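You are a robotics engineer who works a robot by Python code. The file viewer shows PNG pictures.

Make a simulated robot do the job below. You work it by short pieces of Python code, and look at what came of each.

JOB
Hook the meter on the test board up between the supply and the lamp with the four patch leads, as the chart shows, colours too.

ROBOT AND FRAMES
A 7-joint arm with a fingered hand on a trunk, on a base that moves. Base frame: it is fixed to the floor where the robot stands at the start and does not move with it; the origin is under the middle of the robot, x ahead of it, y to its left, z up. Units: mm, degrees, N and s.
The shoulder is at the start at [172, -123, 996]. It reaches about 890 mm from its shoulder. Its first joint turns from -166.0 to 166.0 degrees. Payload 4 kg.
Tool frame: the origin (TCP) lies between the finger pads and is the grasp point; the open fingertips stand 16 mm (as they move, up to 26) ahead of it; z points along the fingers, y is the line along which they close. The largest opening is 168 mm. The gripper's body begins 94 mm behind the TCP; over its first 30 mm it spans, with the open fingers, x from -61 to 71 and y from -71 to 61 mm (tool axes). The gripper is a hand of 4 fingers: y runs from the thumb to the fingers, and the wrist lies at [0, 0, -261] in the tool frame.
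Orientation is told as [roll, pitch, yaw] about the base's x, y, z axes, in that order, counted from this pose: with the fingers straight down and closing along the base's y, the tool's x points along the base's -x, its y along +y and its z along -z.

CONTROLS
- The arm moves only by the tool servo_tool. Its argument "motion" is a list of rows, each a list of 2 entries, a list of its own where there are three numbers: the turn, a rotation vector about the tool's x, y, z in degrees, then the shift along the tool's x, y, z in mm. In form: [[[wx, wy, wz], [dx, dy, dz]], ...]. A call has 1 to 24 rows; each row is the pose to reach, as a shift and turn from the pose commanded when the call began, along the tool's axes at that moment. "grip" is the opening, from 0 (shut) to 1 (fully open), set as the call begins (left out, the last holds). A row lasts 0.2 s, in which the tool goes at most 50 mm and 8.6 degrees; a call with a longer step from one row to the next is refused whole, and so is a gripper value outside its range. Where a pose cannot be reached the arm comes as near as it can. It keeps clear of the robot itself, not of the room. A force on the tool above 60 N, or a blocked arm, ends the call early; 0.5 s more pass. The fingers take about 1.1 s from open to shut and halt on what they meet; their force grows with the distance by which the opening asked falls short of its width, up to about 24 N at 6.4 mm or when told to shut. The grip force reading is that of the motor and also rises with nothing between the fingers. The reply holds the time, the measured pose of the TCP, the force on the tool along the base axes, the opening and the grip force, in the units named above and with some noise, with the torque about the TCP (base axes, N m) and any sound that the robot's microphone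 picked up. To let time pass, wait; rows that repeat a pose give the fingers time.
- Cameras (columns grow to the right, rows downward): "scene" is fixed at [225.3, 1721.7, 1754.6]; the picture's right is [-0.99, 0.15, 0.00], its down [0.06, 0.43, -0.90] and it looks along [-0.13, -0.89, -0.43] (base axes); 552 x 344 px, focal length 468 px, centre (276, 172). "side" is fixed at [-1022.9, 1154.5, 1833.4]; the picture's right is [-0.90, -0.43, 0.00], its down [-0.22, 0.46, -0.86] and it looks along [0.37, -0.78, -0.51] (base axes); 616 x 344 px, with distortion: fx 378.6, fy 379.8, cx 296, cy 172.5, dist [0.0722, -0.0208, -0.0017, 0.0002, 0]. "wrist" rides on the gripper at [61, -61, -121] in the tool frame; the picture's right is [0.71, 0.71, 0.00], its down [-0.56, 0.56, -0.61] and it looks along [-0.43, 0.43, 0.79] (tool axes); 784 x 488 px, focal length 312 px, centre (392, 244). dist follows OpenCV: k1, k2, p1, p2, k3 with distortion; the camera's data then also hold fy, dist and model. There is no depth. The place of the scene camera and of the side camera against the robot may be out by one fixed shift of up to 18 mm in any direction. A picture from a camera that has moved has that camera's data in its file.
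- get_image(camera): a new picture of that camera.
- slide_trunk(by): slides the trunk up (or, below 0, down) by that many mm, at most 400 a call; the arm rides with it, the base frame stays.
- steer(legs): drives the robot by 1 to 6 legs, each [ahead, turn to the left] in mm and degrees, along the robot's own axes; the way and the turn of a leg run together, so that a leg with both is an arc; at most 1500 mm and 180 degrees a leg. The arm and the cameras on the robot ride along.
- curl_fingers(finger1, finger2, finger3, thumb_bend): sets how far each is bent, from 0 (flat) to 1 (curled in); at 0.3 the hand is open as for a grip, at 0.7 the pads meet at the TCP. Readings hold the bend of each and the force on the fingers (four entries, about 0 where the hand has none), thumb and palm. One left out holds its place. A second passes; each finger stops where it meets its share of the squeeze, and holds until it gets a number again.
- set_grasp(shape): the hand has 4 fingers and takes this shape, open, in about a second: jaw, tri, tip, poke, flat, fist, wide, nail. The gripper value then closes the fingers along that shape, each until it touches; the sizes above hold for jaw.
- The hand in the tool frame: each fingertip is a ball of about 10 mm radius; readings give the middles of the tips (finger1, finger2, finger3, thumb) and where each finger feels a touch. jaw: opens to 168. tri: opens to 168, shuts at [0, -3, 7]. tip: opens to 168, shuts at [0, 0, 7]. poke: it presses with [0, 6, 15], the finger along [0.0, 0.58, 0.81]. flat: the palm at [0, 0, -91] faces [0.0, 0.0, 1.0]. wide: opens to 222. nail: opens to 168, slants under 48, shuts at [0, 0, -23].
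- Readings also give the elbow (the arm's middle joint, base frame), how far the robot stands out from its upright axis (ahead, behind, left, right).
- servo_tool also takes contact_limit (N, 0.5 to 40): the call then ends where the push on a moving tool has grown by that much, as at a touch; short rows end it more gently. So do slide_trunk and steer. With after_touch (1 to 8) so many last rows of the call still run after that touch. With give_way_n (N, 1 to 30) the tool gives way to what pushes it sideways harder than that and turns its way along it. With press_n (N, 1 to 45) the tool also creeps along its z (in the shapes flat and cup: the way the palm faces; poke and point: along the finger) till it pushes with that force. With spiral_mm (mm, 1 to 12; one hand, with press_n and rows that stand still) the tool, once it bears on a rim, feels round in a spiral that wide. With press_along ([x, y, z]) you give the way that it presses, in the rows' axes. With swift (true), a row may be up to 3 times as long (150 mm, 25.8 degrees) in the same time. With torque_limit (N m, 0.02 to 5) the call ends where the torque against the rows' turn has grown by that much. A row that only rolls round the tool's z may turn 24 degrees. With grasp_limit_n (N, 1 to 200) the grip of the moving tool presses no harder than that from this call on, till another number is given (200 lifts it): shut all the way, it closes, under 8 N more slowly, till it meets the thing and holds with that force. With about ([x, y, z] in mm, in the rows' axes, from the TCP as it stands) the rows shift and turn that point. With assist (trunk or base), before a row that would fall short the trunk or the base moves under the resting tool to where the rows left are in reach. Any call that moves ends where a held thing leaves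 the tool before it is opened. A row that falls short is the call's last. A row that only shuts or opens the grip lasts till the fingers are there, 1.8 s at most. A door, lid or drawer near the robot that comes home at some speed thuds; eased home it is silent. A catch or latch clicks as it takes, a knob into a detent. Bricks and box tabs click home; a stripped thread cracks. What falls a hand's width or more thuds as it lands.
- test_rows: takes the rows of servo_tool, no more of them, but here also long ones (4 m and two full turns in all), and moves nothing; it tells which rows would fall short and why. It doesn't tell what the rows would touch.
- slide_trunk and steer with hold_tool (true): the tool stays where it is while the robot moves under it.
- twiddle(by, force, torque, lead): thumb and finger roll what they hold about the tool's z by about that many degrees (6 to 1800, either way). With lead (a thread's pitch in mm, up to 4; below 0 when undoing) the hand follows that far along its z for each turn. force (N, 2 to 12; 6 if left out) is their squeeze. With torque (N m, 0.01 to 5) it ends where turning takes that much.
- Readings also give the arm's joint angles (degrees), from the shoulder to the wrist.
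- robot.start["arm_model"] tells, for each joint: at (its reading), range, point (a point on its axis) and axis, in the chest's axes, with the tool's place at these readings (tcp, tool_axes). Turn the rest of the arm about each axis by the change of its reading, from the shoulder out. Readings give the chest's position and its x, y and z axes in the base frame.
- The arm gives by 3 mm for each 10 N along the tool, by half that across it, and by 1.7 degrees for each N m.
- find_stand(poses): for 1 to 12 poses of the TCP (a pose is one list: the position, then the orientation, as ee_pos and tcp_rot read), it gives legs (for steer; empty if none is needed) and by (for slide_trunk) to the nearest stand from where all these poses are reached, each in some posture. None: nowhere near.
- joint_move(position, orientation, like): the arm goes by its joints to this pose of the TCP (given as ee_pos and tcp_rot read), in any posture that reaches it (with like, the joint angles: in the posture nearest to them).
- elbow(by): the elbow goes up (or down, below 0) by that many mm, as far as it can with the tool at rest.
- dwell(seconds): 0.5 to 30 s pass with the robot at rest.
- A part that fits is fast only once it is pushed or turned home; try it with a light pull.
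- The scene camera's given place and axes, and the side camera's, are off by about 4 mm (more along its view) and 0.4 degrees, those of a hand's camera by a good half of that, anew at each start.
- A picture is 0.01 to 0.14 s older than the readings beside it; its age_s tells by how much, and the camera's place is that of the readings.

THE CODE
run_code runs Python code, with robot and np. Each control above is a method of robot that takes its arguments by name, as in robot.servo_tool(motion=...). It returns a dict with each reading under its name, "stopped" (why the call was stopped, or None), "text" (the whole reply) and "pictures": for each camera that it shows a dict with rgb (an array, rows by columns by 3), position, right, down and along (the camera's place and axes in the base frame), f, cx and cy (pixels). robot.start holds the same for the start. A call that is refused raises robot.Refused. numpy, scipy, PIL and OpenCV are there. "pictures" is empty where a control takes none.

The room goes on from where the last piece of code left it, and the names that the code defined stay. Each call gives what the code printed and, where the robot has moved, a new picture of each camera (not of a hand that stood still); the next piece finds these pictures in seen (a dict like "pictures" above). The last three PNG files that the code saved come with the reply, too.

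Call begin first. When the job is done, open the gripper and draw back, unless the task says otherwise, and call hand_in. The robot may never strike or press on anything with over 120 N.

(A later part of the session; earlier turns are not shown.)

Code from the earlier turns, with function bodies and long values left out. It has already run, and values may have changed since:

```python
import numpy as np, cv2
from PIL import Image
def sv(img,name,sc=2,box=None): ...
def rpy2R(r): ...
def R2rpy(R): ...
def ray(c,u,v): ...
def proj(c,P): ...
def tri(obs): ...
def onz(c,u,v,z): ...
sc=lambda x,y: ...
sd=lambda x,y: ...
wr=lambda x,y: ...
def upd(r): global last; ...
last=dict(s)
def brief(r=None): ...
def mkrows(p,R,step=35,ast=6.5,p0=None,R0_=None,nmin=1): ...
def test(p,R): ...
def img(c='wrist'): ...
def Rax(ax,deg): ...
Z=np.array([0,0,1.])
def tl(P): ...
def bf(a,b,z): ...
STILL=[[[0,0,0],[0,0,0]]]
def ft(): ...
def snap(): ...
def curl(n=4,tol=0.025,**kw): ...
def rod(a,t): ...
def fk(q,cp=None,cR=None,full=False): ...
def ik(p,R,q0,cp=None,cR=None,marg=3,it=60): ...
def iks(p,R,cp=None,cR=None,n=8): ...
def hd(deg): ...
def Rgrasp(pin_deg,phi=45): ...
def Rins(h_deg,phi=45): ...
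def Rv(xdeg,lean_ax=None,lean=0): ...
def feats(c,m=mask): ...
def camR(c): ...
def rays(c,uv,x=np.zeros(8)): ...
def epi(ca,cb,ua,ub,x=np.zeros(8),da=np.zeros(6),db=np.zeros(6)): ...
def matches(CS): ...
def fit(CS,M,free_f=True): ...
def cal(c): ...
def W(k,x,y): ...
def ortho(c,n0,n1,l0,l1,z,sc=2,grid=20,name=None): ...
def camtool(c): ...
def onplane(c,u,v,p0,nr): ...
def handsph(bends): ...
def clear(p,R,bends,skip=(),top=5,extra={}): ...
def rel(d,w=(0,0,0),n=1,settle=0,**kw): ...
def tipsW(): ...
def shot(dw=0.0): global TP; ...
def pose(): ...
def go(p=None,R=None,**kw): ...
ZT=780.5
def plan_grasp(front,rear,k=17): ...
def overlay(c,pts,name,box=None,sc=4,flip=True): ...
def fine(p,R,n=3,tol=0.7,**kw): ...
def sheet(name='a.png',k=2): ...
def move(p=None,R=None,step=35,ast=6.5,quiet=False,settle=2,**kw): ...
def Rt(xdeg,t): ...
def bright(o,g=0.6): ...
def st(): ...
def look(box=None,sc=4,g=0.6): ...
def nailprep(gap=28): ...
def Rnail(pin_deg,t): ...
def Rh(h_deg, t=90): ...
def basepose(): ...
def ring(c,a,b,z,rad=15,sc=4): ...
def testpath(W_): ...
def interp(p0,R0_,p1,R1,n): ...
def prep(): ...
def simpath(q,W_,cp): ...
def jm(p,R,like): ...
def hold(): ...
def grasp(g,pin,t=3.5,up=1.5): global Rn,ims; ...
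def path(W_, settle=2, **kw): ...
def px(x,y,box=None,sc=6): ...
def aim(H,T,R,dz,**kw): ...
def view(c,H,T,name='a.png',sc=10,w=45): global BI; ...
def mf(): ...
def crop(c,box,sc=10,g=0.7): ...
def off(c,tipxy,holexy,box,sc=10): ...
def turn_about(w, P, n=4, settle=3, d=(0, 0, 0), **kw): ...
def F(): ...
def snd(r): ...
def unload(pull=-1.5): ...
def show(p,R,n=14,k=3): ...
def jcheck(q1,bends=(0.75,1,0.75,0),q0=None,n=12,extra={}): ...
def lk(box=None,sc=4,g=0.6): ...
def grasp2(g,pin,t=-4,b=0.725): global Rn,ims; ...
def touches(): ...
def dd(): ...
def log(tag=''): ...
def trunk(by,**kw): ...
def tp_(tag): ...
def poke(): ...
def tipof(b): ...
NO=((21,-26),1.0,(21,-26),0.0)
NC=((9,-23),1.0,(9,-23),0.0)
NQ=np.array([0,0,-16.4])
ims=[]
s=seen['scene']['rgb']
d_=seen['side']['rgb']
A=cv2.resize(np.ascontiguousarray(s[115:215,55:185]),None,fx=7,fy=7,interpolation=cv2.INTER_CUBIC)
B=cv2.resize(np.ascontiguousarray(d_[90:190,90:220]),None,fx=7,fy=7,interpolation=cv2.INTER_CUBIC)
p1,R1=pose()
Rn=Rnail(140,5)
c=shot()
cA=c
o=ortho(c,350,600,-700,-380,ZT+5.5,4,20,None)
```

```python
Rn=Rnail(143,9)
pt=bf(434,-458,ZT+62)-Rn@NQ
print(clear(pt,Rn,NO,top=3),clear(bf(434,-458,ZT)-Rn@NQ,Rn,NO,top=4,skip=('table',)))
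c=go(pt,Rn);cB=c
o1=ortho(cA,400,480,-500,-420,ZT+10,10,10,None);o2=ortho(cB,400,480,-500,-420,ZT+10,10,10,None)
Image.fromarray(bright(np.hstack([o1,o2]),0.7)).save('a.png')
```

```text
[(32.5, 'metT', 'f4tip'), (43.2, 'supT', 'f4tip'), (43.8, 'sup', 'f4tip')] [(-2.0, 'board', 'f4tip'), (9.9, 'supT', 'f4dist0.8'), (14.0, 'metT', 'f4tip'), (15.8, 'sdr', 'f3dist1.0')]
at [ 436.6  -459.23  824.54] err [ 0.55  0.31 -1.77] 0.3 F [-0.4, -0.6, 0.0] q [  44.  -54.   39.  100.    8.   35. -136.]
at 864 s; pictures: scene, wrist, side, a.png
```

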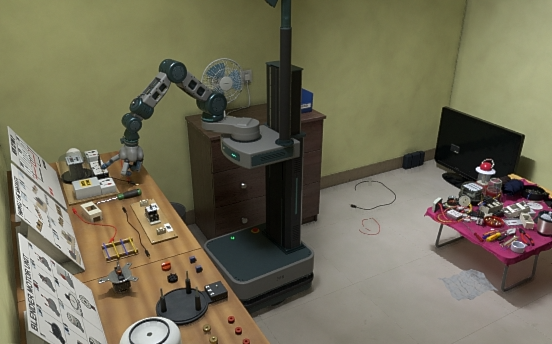

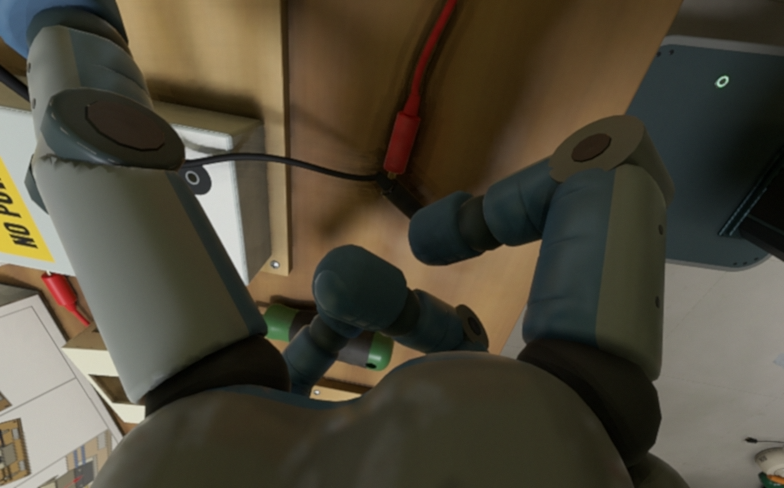

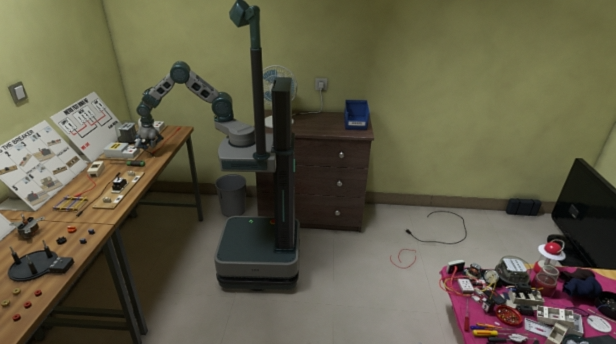

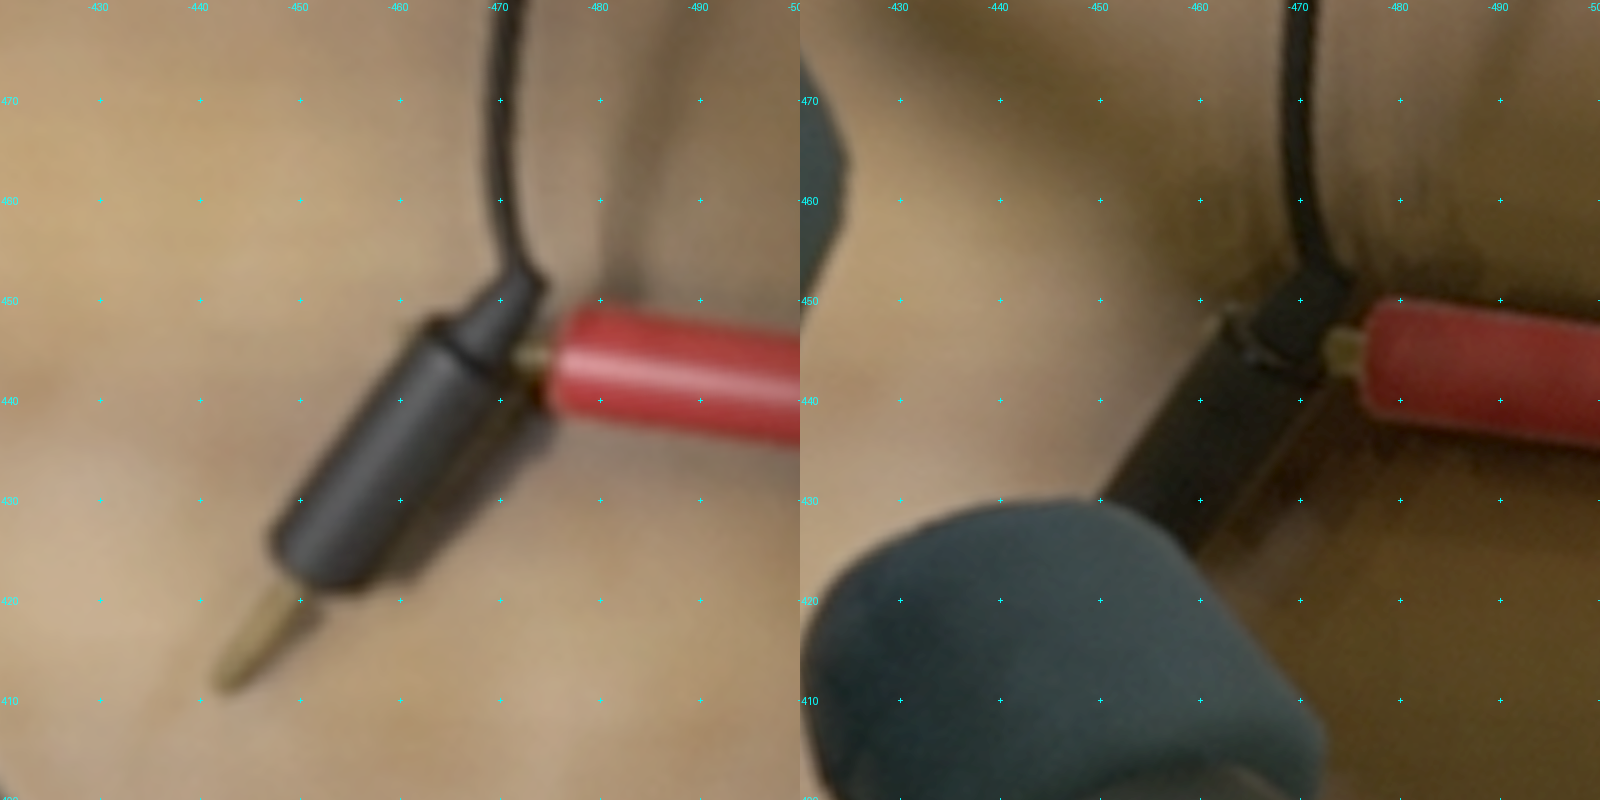

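```python
def mid():
    tw=tipsW();return ((tw[0]+tw[2])/2).round(1)
def grasp3(g,pin,t=5.5,L=12,up=1.5,nl=8,minc=0,skip=()):
    global ims,Rn
    Rn=Rnail(pin,t)
    cl=clear(bf(g[0],g[1],ZT)-Rn@NQ,Rn,NO,skip=('table',)+tuple(skip),top=3);print(cl)
    assert cl[0][0]>=minc
    c=go(bf(g[0],g[1],ZT+45)-Rn@NQ,Rn,quiet=True)
    left=last['trunk travel left (down, up)'][1]
    c=fine(bf(g[0],g[1],ZT+18)-Rn@NQ,Rn,tol=0.9,n=4)
    ims=[]
    r=trunk(-24,contact_limit=2);log('down');c=lk();print('mid',mid(),'thumb',tipsW()[3].round(1))
    assert r['stopped'] and mid()[2]<792.3
    trunk(up)
    upd(robot.servo_tool(motion=STILL,grasp_limit_n=L))
    upd(robot.curl_fingers(finger1=1.0,finger3=1.0))
    upd(robot.dwell(seconds=1.6));log('closed');c=lk()
    for i in range(nl):
        trunk(1.2)
        if i%3==2:log(i)
        if last['stopped']:break
    log('up');c=lk()
    if hold()>0.8:
        rel(10*Z,n=6,settle=3);log('up2');c=lk()
    sheet(k=2);return c
c=grasp3((432,-457.3),145,t=10,minc=-1)
```

```text
[(0.2, 'board', 'f4tip'), (7.9, 'supT', 'f4dist0.8'), (13.4, 'sdr', 'f3dist1.0')]
at [ 435.23 -457.8   782.66] err [0.89 1.14 0.32] F [-0.4, -0.2, 1.0] q [  44.  -54.   45.  100.    8.   28. -137.] 
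down z 764.3 tips [20.5, 0.2, -26.2] [-20.0, -0.1, -25.8] d [None, 9.4] ff 0.1 0.5 0.1 Fz -0.6 the force on the tool changed by as much as was asked; the commanded pose is now the measured one
  tips [[20.5, 0.2, -26.2], [-0.2, -24.2, -51.5], [-20.0, -0.1, -25.8], [0.6, -125.2, -14.9]] ff [0.1, 0.0, 0.5, 0.0, 0.1] gf 0.0 F [0.3, 0.0, -0.6] None 
  touch [-, -, [-14.7, 6.1, -16.4], -]
mid [ 432.1 -454.9  789.3] thumb [ 534.4 -527.3  799.7]
closed z 768.2 tips [12.7, 0.5, -21.9] [-13.4, -0.1, -22.2] d [2.9, 4.1] ff 6.5 7.0 0.1 Fz 5.8 
  tips [[12.7, 0.5, -21.9], [-0.2, -24.2, -51.5], [-13.4, -0.1, -22.2], [0.1, -125.7, -16.0]] ff [6.5, 0.0, 7.0, 0.0, 0.1] gf 7.2 F [-0.9, 0.4, 5.8] [-0.73, 0.45, 5.71] 
  touch [[6.6, 0.4, -19.0], -, [-7.3, 3.1, -18.1], -]
2 z 768.8 tips [13.9, 0.2, -21.9] [-14.1, 0.4, -22.0] d [1.5, 2.9] ff 3.2 3.6 0.0 Fz 0.1 
5 z 772.8 tips [14.1, 0.0, -21.0] [-13.8, -0.4, -21.3] d [-0.2, 1.0] ff 2.7 2.6 0.1 Fz -0.2 
up z 775.1 tips [14.1, 0.0, -21.0] [-13.8, -0.4, -21.3] d [0.1, 1.5] ff 2.8 2.7 0.0 Fz -0.9 
  tips [[14.1, 0.0, -21.0], [-0.2, -24.2, -51.5], [-13.8, -0.4, -21.3], [0.1, -125.7, -16.0]] ff [2.8, 0.0, 2.7, 0.1, 0.0] gf 2.7 F [0.1, -0.1, -0.9] None 
  touch [[6.4, -0.9, -20.9], -, [-6.2, 1.4, -19.8], -]
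up2 z 786.4 tips [14.1, 0.0, -21.0] [-13.8, -0.4, -21.3] d [-0.1, 1.1] ff 2.8 2.7 0.0 Fz -1.0 
  tips [[14.1, 0.0, -21.0], [-0.2, -24.2, -51.5], [-13.8, -0.4, -21.3], [0.1, -125.7, -16.0]] ff [2.8, 0.1, 2.7, 0.0, 0.0] gf 3.4 F [0.1, 0.7, -1.0] [-0.19, 0.17, -0.23] 
  touch [[5.9, -0.9, -21.1], -, [-5.4, 1.0, -20.2], -]
at 880 s; pictures: scene, wrist, side, a.png
```

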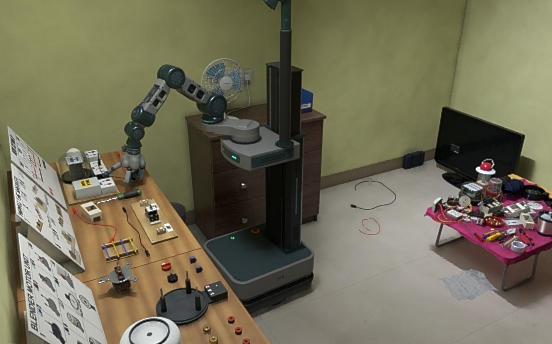

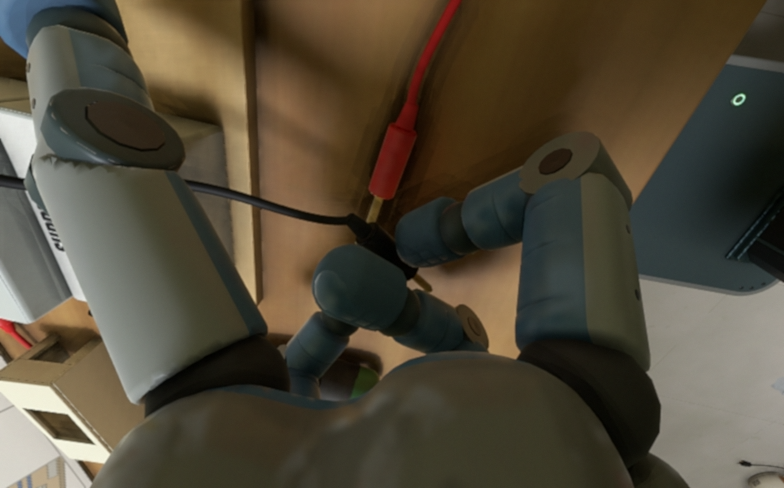

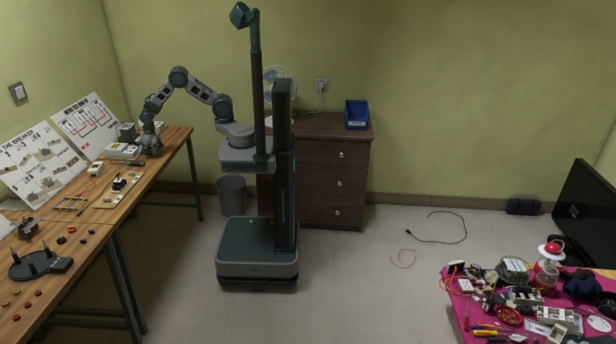

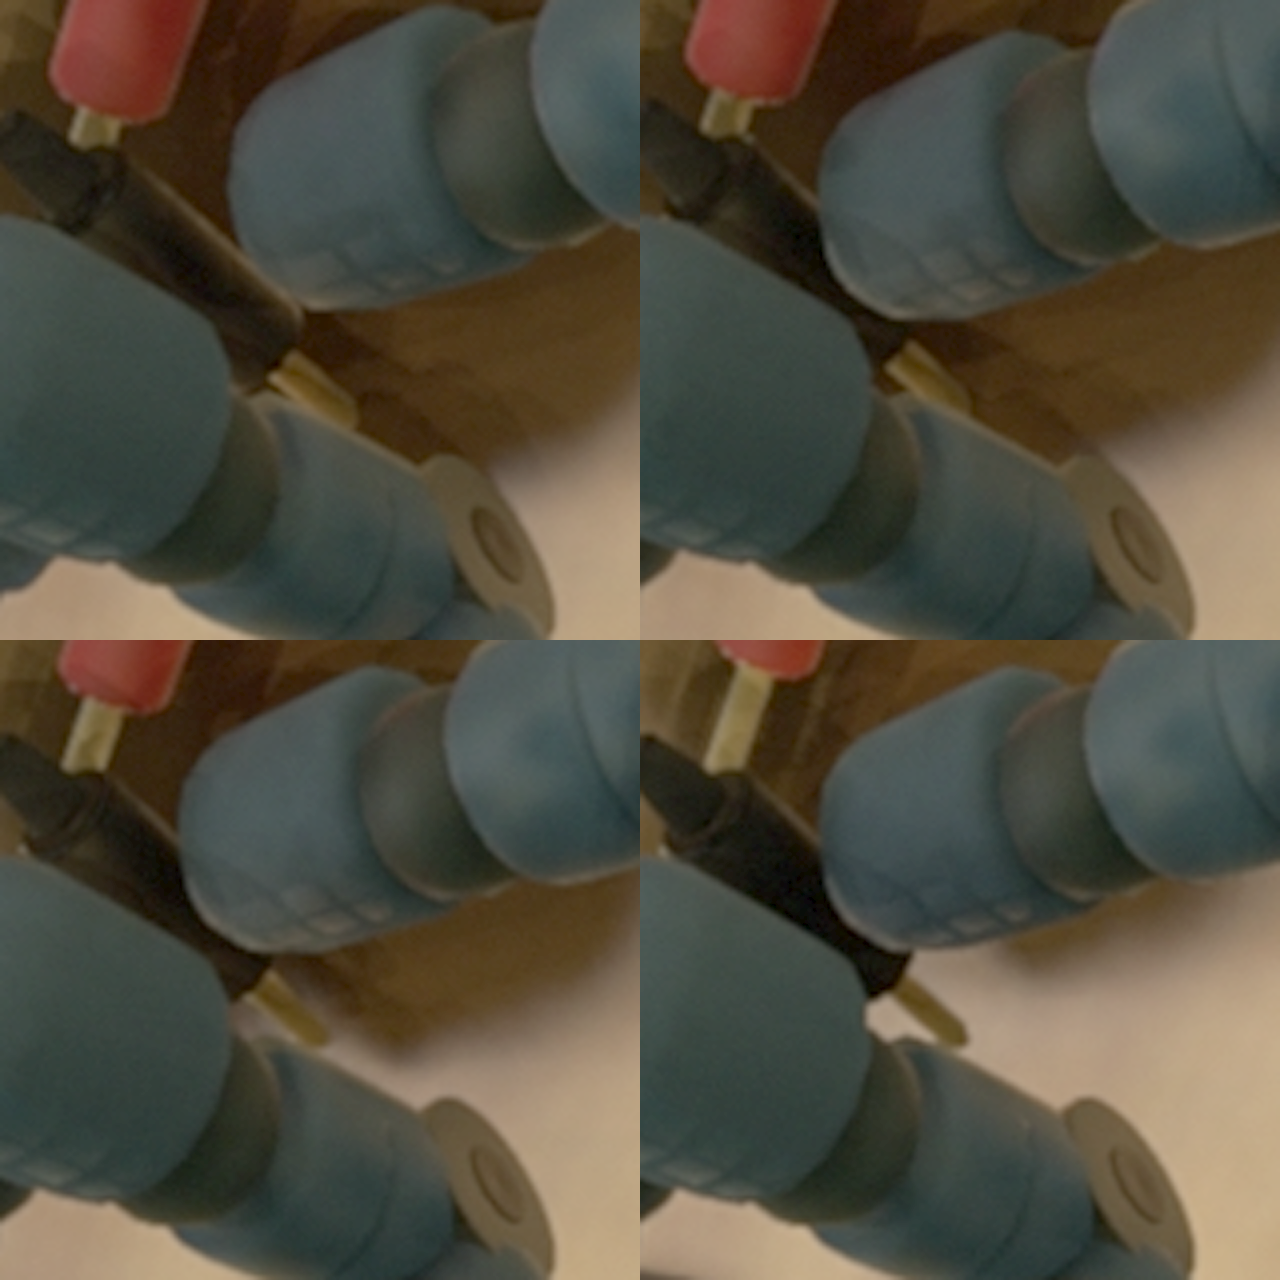

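```python
p1,R1=pose()
Rn=Rnail(122,6)
W_=interp(p1,R1,bf(410,-423,ZT+18)-Rn@NQ,Rn,4)
print(min(clear(p,R,NC,top=1,skip=('table',))[0] for p,R in W_))
c=path(W_,step=5);log();ims=[];lk()
r=rel(-22*Z,n=22,contact_limit=1.5);log();lk();print(mid())
upd(robot.servo_tool(motion=STILL*4,grasp_limit_n=1));log()
upd(robot.servo_tool(motion=STILL,grasp_limit_n=200)) if False else None
r=rel(12*Z,n=6,settle=2);log();lk()
r=rel(30*Z,n=4,settle=2);log();c=lk()
sheet(k=2)
```

```text
(12.3, 'sdr', 'f3dist1.0')
at [ 410.39 -422.8   778.68] err [-0.51  1.66 -3.51] 0.4 q [  40.  -54.   43.  102.    7.   33. -110.] hold 2.6 chest 1083.6
 z 780.2 tips [14.1, 0.0, -21.0] [-13.8, -0.4, -21.3] d [0.3, 1.1] ff 2.9 2.6 0.0 Fz -0.4 
  tips [[14.1, 0.0, -21.0], [-0.2, -24.2, -51.5], [-13.8, -0.4, -21.3], [0.1, -125.7, -16.0]] ff [2.9, 0.0, 2.6, 0.0, 0.0] gf 3.2 F [0.1, -0.3, -0.4] [-0.21, 0.13, 0.1] 
  touch [[5.8, -1.0, -20.7], -, [-6.1, 1.5, -20.2], -]
 z 769.0 tips [14.1, 0.0, -21.0] [-13.8, -0.4, -21.3] d [0.0, 2.4] ff 3.3 3.8 0.0 Fz 1.3 stopped in row 14: the force on the tool changed by as much as was asked; the commanded pose now lies on the row's line, as far along as the tool got
  tips [[14.1, 0.0, -21.0], [-0.2, -24.2, -51.5], [-13.8, -0.4, -21.3], [0.1, -125.7, -16.0]] ff [3.3, 0.1, 3.8, 0.0, 0.0] gf 3.3 F [0.1, -0.5, 1.3] None 
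  touch [[5.8, -1.0, -21.0], -, [-6.7, 1.5, -18.9], -]
[ 409.1 -420.8  789.1]
 z 769.0 tips [14.1, 0.0, -21.0] [-13.8, -0.4, -21.3] d [1.2, 2.7] ff 2.5 2.6 0.0 Fz 1.3 
 z 781.7 tips [14.1, 0.0, -21.0] [-13.8, -0.4, -21.3] d [-0.4, 1.1] ff 2.0 2.0 0.0 Fz -0.6 
  tips [[14.1, 0.0, -21.0], [-0.2, -24.2, -51.5], [-13.8, -0.4, -21.3], [0.1, -125.7, -16.0]] ff [2.0, 0.0, 2.0, 0.0, 0.0] gf 2.4 F [0.2, 0.5, -0.6] [-0.21, -0.14, -0.28] 
  touch [[5.8, -0.9, -21.4], -, [-5.1, 0.8, -20.2], -]
 z 809.0 tips [14.1, 0.0, -21.0] [-13.8, -0.4, -21.3] d [0.5, 1.4] ff 2.0 1.9 0.1 Fz -0.6 
  tips [[14.1, 0.0, -21.0], [-0.2, -24.2, -51.5], [-13.8, -0.4, -21.3], [0.1, -125.7, -16.0]] ff [2.0, 0.0, 1.9, 0.1, 0.1] gf 1.8 F [-0.2, -0.5, -0.6] [0.12, -0.43, 0.26] 
  touch [[6.1, -1.3, -20.5], -, [-6.1, 0.8, -19.9], -]
at 890 s; pictures: scene, wrist, side, a.png
```

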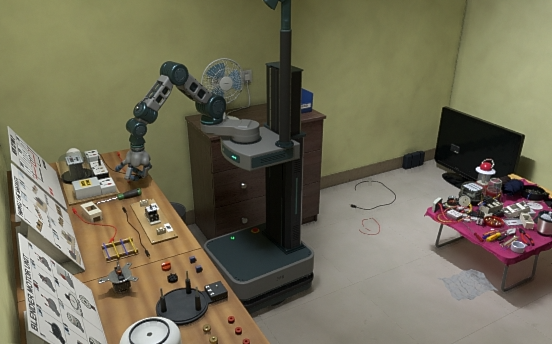

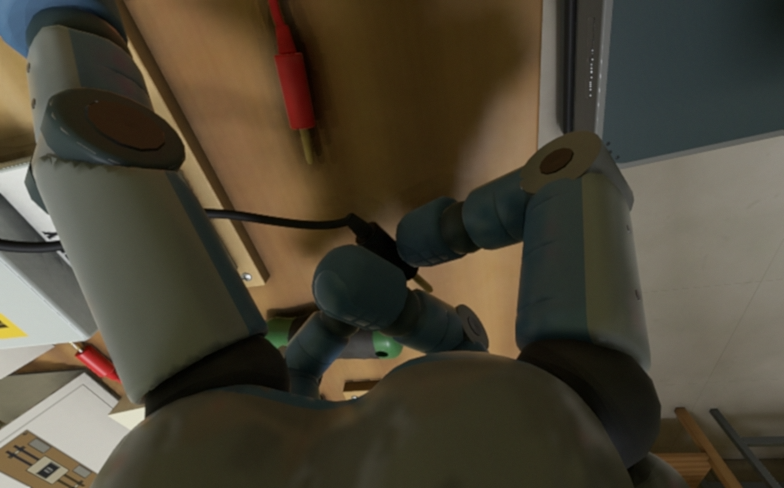

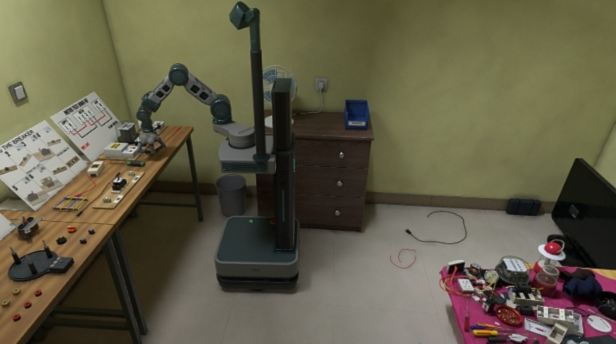

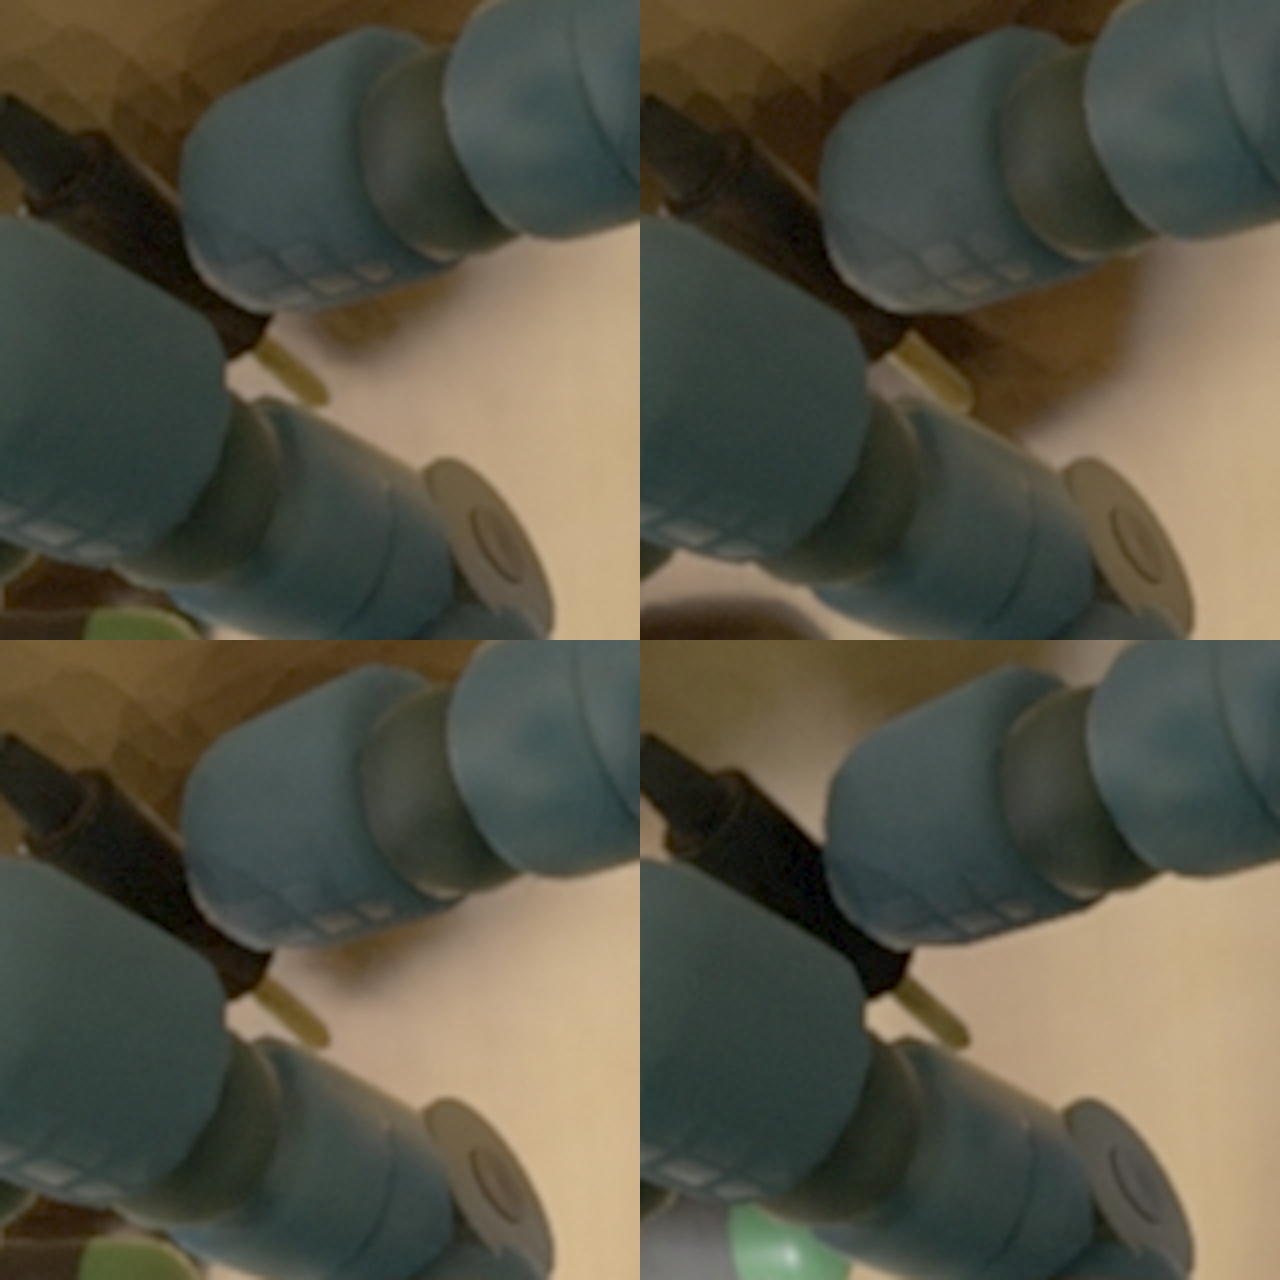

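```python
ims=[]
r=rel(-30*Z,n=6,settle=1)
r=rel(-16*Z,n=16,contact_limit=1.5);log();print(mid())
rel(2*Z,n=1,settle=1)
upd(robot.servo_tool(motion=STILL,grasp_limit_n=5))
upd(robot.curl_fingers(finger1=0.5,finger3=0.5));log('open');lk()
r=rel(35*Z,n=5,settle=2);log();c=lk()
upd(robot.servo_tool(motion=STILL,grasp_limit_n=200))
r=rel(30*Z,n=3,settle=2);log();c=lk()
sheet(k=2)
```

```text
z 768.7 tips [15.1, -0.1, -22.3] [-14.6, -0.4, -21.6] d [1.3, 2.7] ff 2.3 2.5 0.0 Fz -0.6 stopped in row 13: the force on the tool changed by as much as was asked; the commanded pose now lies on the row's line, as far along as the tool got
[ 409.1 -419.3  790.6]
open z 771.0 tips [19.1, -0.2, -19.4] [-20.3, -0.3, -19.2] d [11.2, 11.5] ff 1.5 1.5 0.1 Fz 3.9 
  tips [[19.1, -0.2, -19.4], [-0.2, -24.2, -51.5], [-20.3, -0.3, -19.2], [0.1, -125.7, -16.0]] ff [1.5, 0.0, 1.5, 0.1, 0.1] gf 1.5 F [0.0, -0.3, 3.9] [0.23, 0.28, 0.76] 
  touch [[14.4, 6.4, -8.2], -, [-16.5, 5.1, -7.7], -]
 z 780.5 tips [24.9, 0.1, -14.8] [-25.1, 0.2, -14.8] d [None, None] ff 0.0 0.0 0.0 Fz -0.2 stopped in row 3: the held thing left the tool; the commanded pose is now the measured one
  tips [[24.9, 0.1, -14.8], [-0.2, -24.2, -51.5], [-25.1, 0.2, -14.8], [0.1, -125.7, -16.0]] ff [0.0, 0.0, 0.0, 0.1, 0.0] gf 0.0 F [0.0, 0.2, -0.2] None 
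  touch 
 z 793.9 tips [38.7, -0.2, -1.4] [-39.0, -0.3, 0.0] d [None, None] ff 0.0 0.0 0.1 Fz 0.5 stopped in row 3: the held thing left the tool; the commanded pose is now the measured one
  tips [[38.7, -0.2, -1.4], [-0.2, -24.2, -51.5], [-39.0, -0.3, 0.0], [0.1, -125.7, -16.0]] ff [0.0, 0.0, 0.0, 0.1, 0.1] gf 0.0 F [-0.1, 0.5, 0.5] None 
  touch
at 900 s; pictures: scene, wrist, side, a.png
```

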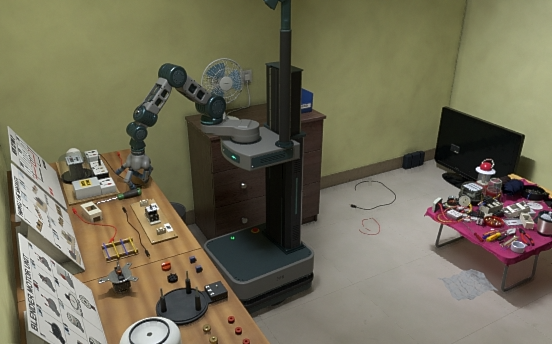

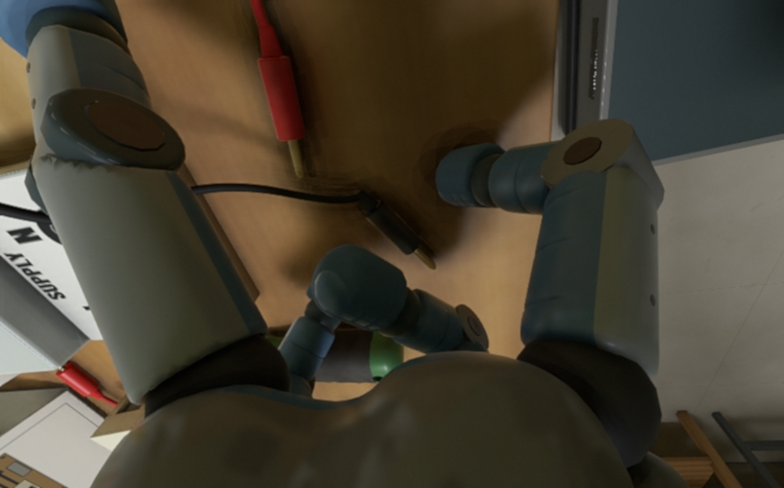

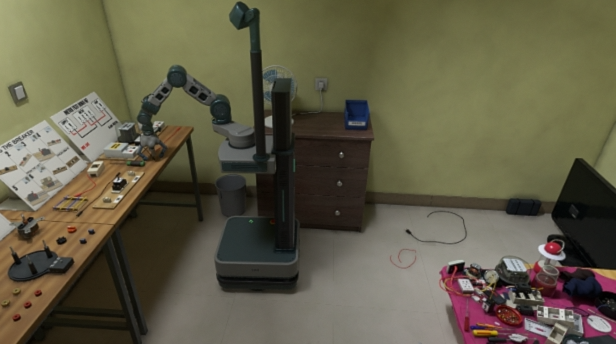

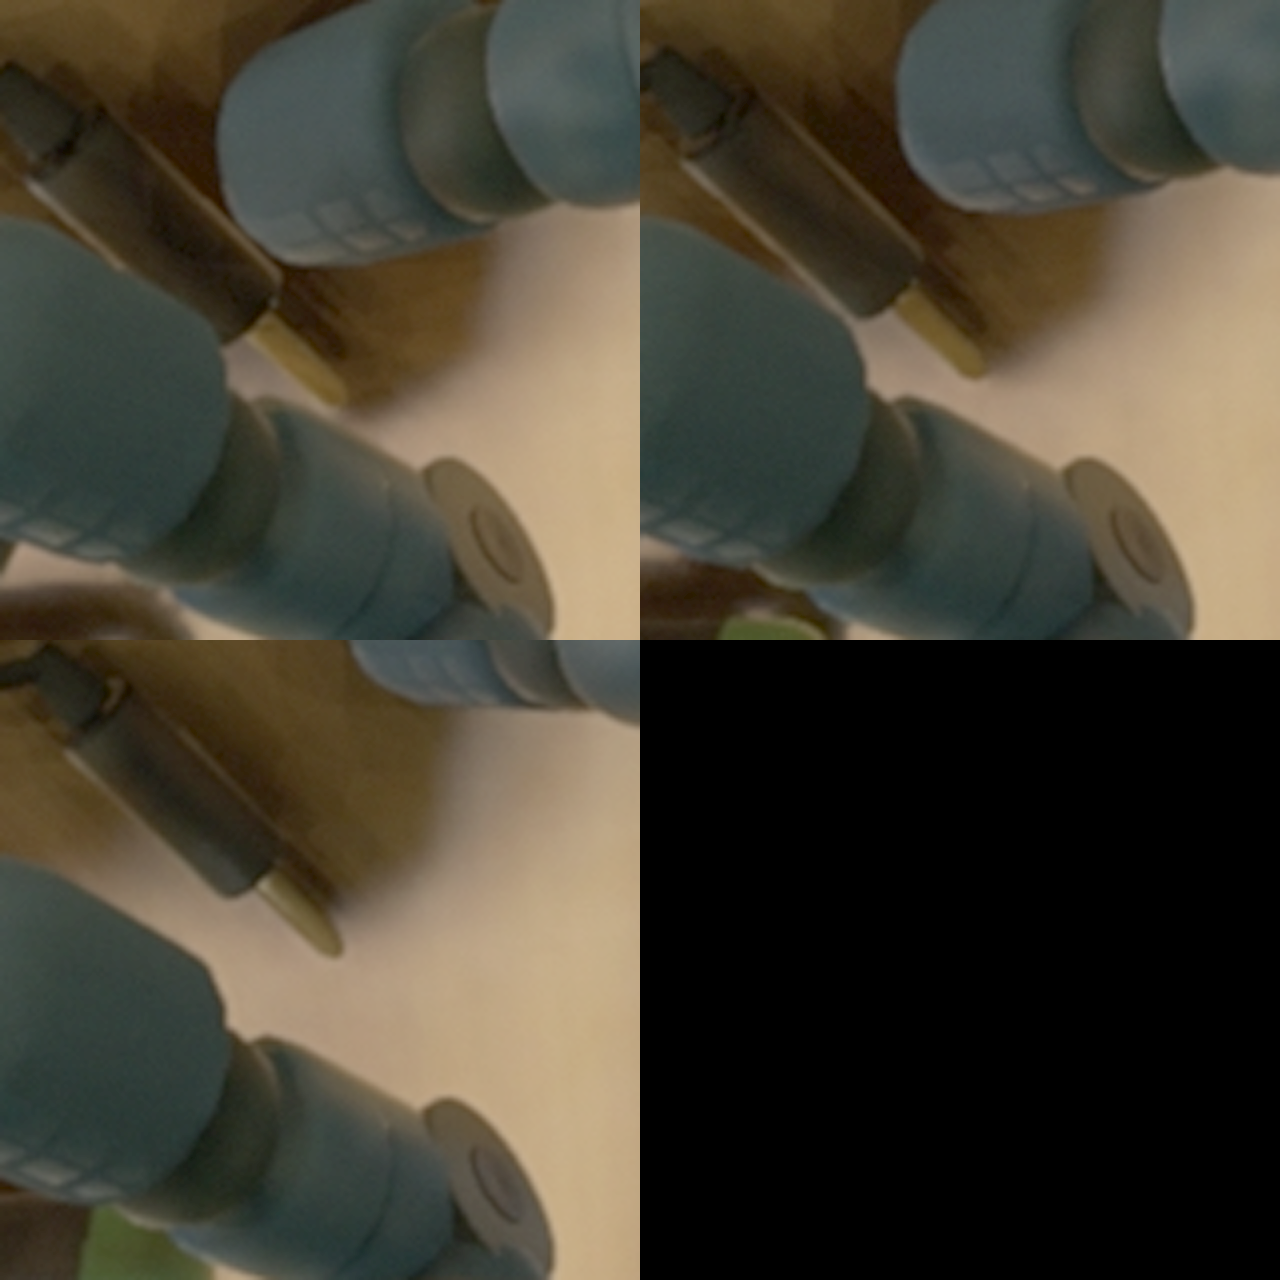

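```python
c=go(pose()[0]+50*Z)
prep()
Rn=Rnail(115,5.5)
c=go(bf(418,-440,ZT+45)-Rn@NQ+Rn@np.array([8,-8,0]),Rn)
o=ortho(c,370,470,-490,-390,ZT+5.5,10,10,None);Image.fromarray(bright(o,0.7)).save('a.png')
```

```text
at [ 411.61 -424.19  843.9 ] err [1.03 1.5  1.64] 0.1 F [-0.2, 0.1, 0.0] q [  39.  -52.   33.  103.    8.   42. -111.] 
fingers gap 113.3 bend [0.73, 1.0, 0.73, 0.0] tips [[20.6, -0.6, -26.1], [0.5, -23.2, -51.8], [-21.6, 1.3, -27.3], [0.4, -126.7, -14.8]] gf 0.0 [0.0, 0.1, 0.0, 0.0, 0.1, 0.0]
at [ 410.88 -454.21  810.82] err [-3.9  -2.19  0.88] 0.1 F [0.1, -0.2, 0.5] q [  40.  -50.   38.  103.    7.   38. -108.]
at 913 s; pictures: scene, wrist, side, a.png
```

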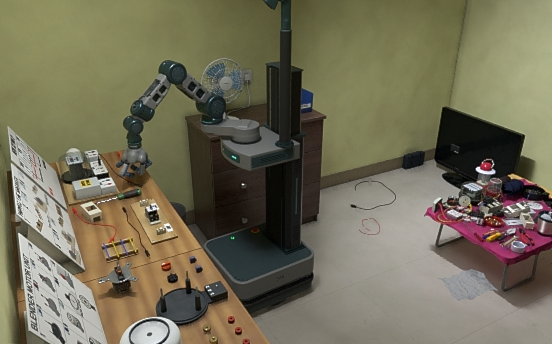

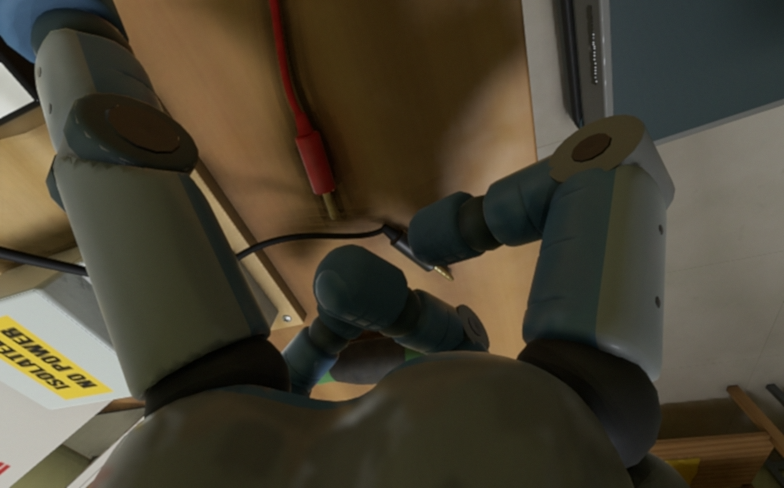

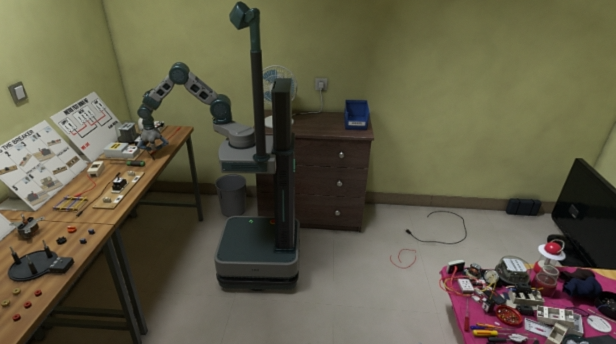

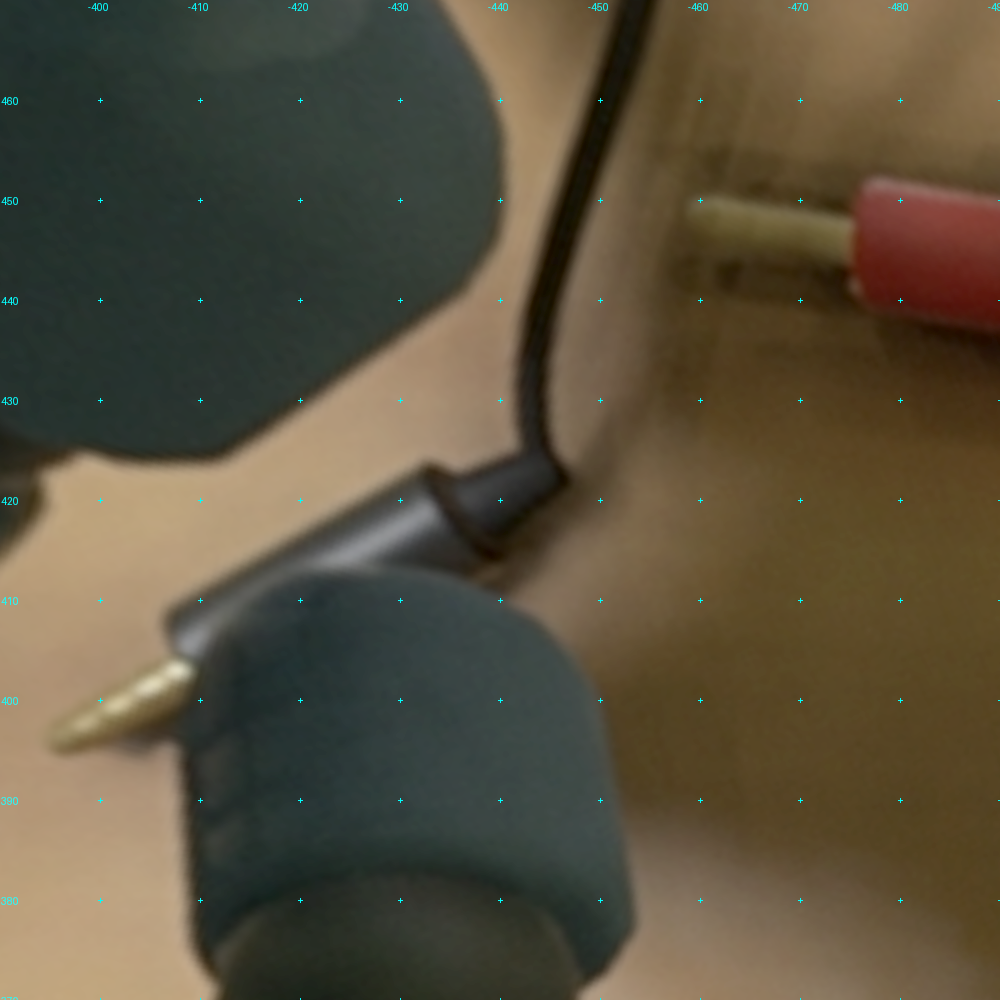

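```python
c=grasp3((421.5,-440.6),119.6,t=5.5)
```

```text
[(10.4, 'board', 'f4tip'), (17.6, 'supT', 'f3dist1.0'), (21.7, 'sdr', 'f3dist1.0')]
at [ 423.17 -442.03  782.15] err [ 0.89 -0.07 -0.03] F [0.1, -0.1, -0.4] q [  39.  -49.   43.  100.    6.   35. -111.] 
down z 763.5 tips [20.4, -0.2, -26.8] [-21.6, 1.3, -27.3] d [9.6, None] ff 0.2 0.1 0.0 Fz 1.6 the force on the tool changed by as much as was asked; the commanded pose is now the measured one
  tips [[20.4, -0.2, -26.8], [-0.2, -23.2, -52.6], [-21.6, 1.3, -27.3], [0.4, -126.7, -14.8]] ff [0.2, 0.2, 0.1, 0.0, 0.0] gf 0.2 F [0.4, -0.6, 1.6] None 
  touch [[14.9, 6.4, -17.2], -, -, -]
mid [ 420.8 -437.9  790.7] thumb [ 483.5 -549.4  790.7]
closed z 765.9 tips [13.2, 0.0, -24.5] [-13.1, 0.1, -24.0] d [4.9, 5.3] ff 6.7 6.1 0.1 Fz 6.3 
  tips [[13.2, 0.0, -24.5], [-0.2, -22.5, -52.1], [-13.1, 0.1, -24.0], [0.4, -126.7, -14.8]] ff [6.7, 0.0, 6.1, 0.0, 0.1] gf 6.7 F [1.2, -0.1, 6.3] [-0.14, 0.09, 5.87] 
  touch [[7.2, 4.3, -19.6], -, [-6.1, 2.8, -18.7], -]
2 z 768.0 tips [12.9, -0.1, -23.4] [-12.6, 0.2, -22.6] d [2.2, 2.2] ff 2.5 2.8 0.0 Fz 1.5 
5 z 771.8 tips [12.9, -0.1, -23.4] [-12.6, 0.2, -22.6] d [2.1, 1.1] ff 2.1 2.0 0.0 Fz -0.5 
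up z 773.3 tips [12.9, -0.1, -23.4] [-12.6, 0.2, -22.6] d [2.8, 1.6] ff 2.2 2.1 0.0 Fz 0.3 
  tips [[12.9, -0.1, -23.4], [-0.2, -22.5, -52.1], [-12.6, 0.2, -22.6], [0.4, -126.7, -14.8]] ff [2.2, 0.0, 2.1, 0.1, 0.0] gf 1.6 F [-0.1, 0.4, 0.3] None 
  touch [[6.0, 1.7, -20.6], -, [-6.1, 1.6, -21.0], -]
up2 z 783.7 tips [12.9, -0.1, -23.4] [-12.6, 0.2, -22.6] d [2.7, 1.6] ff 2.1 2.1 0.0 Fz -0.4 
  tips [[12.9, -0.1, -23.4], [-0.2, -22.5, -52.1], [-12.6, 0.2, -22.6], [0.4, -126.7, -14.8]] ff [2.1, 0.0, 2.1, 0.0, 0.0] gf 2.0 F [0.6, -0.9, -0.4] [-0.19, 0.08, -0.03] 
  touch [[7.1, 3.1, -20.7], -, [-5.0, 1.8, -21.0], -]
at 929 s; pictures: scene, wrist, side, a.png
```

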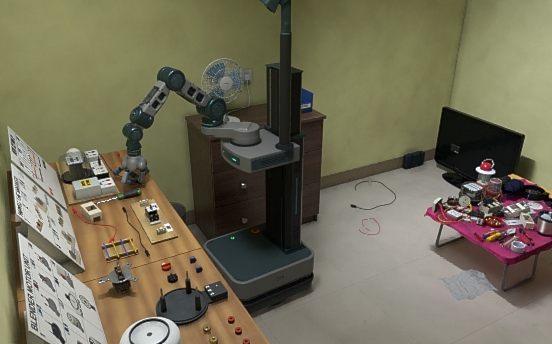

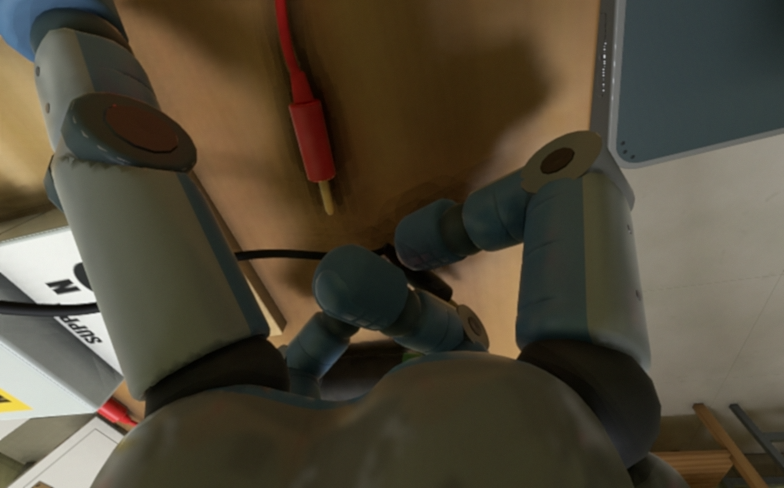

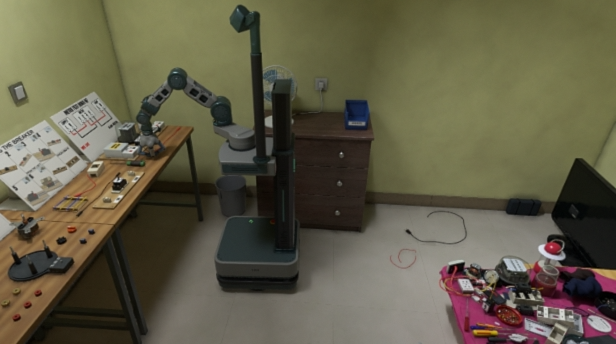

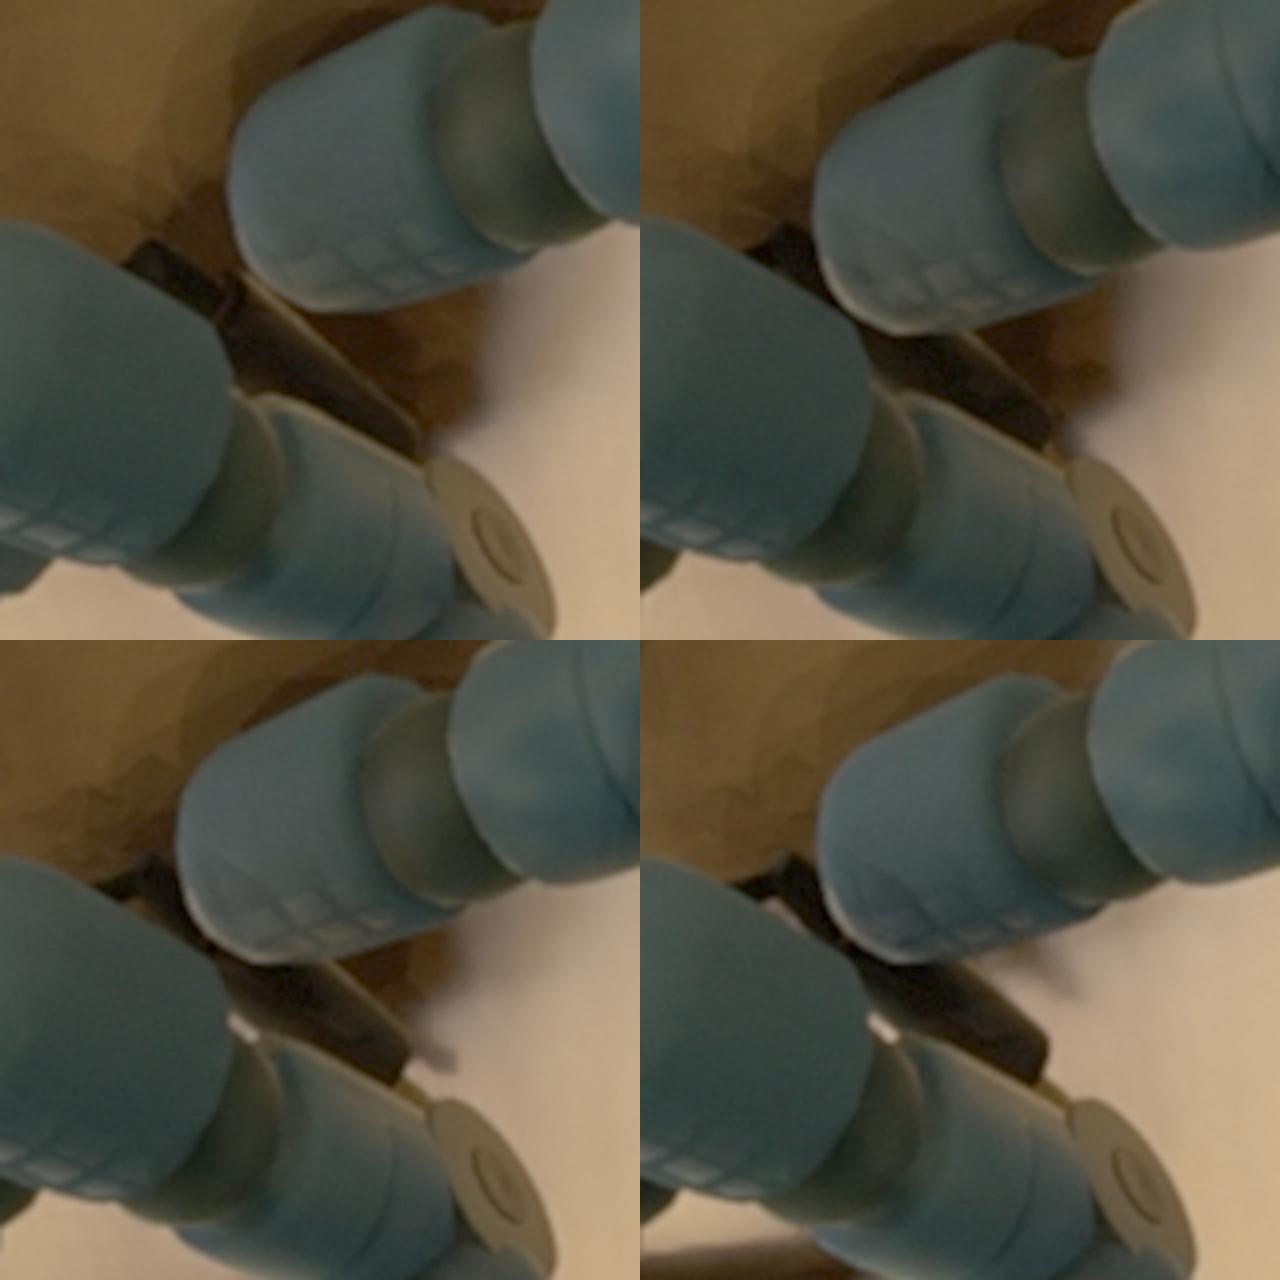

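```python
def putdown():
    r=rel(-24*Z,n=24,contact_limit=1.5);log();print(mid())
    rel(2*Z,n=1,settle=1)
    upd(robot.servo_tool(motion=STILL,grasp_limit_n=5))
    upd(robot.curl_fingers(finger1=0.5,finger3=0.5));log('open')
    for i in range(4):
        r=rel(20*Z,n=3)
    upd(robot.servo_tool(motion=STILL,grasp_limit_n=200))
    p,R=pose();c=go(np.r_[p[:2],850])
putdown()
prep()
def hover(g,pin,h=45,w=50):
    global Rn
    Rn=Rnail(pin,5.5)
    c=go(bf(g[0],g[1],ZT+h)-Rn@NQ+Rn@np.array([2,-10,0]),Rn)
    upd(robot.dwell(seconds=0.5));c=shot()
    n0=int(round(g[0]/10)*10);l0=int(round(g[1]/10)*10)
    o=ortho(c,n0-w,n0+w,l0-w,l0+w,ZT+5.5,500/w,10,None);Image.fromarray(bright(o,0.7)).save('a.png');return c
c=hover((420,-440),120)
```

```text
z 767.0 tips [12.9, -0.1, -23.4] [-12.6, 0.2, -22.6] d [2.5, 2.4] ff 2.6 2.5 0.0 Fz 0.7 stopped in row 18: the force on the tool changed by as much as was asked; the commanded pose now lies on the row's line, as far along as the tool got
[ 419.8 -438.4  789.9]
open z 771.5 tips [19.1, -0.6, -20.1] [-18.6, 0.0, -20.0] d [10.1, 10.7] ff 1.6 1.8 0.1 Fz 2.6 
at [ 422.2  -443.06  850.32] err [ 1.52 -2.54  0.32] 0.1 F [-0.5, 0.3, -0.6] q [  40.  -51.   32.  100.    8.   46. -112.] 
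fingers gap 113.3 bend [0.73, 1.0, 0.73, 0.0] tips [[21.4, -0.1, -26.3], [0.2, -23.4, -51.3], [-21.4, 0.6, -27.6], [0.2, -126.2, -14.6]] gf 0.1 [0.0, 0.0, 0.0, 0.0, 0.1, 0.1]
at [ 424.23 -450.07  808.75] err [ 0.2   0.91 -1.39] 0.2 F [0.6, 0.2, -1.1] q [  40.  -50.   38.  100.    7.   40. -113.]
at 954 s; pictures: scene, wrist, side, a.png
```

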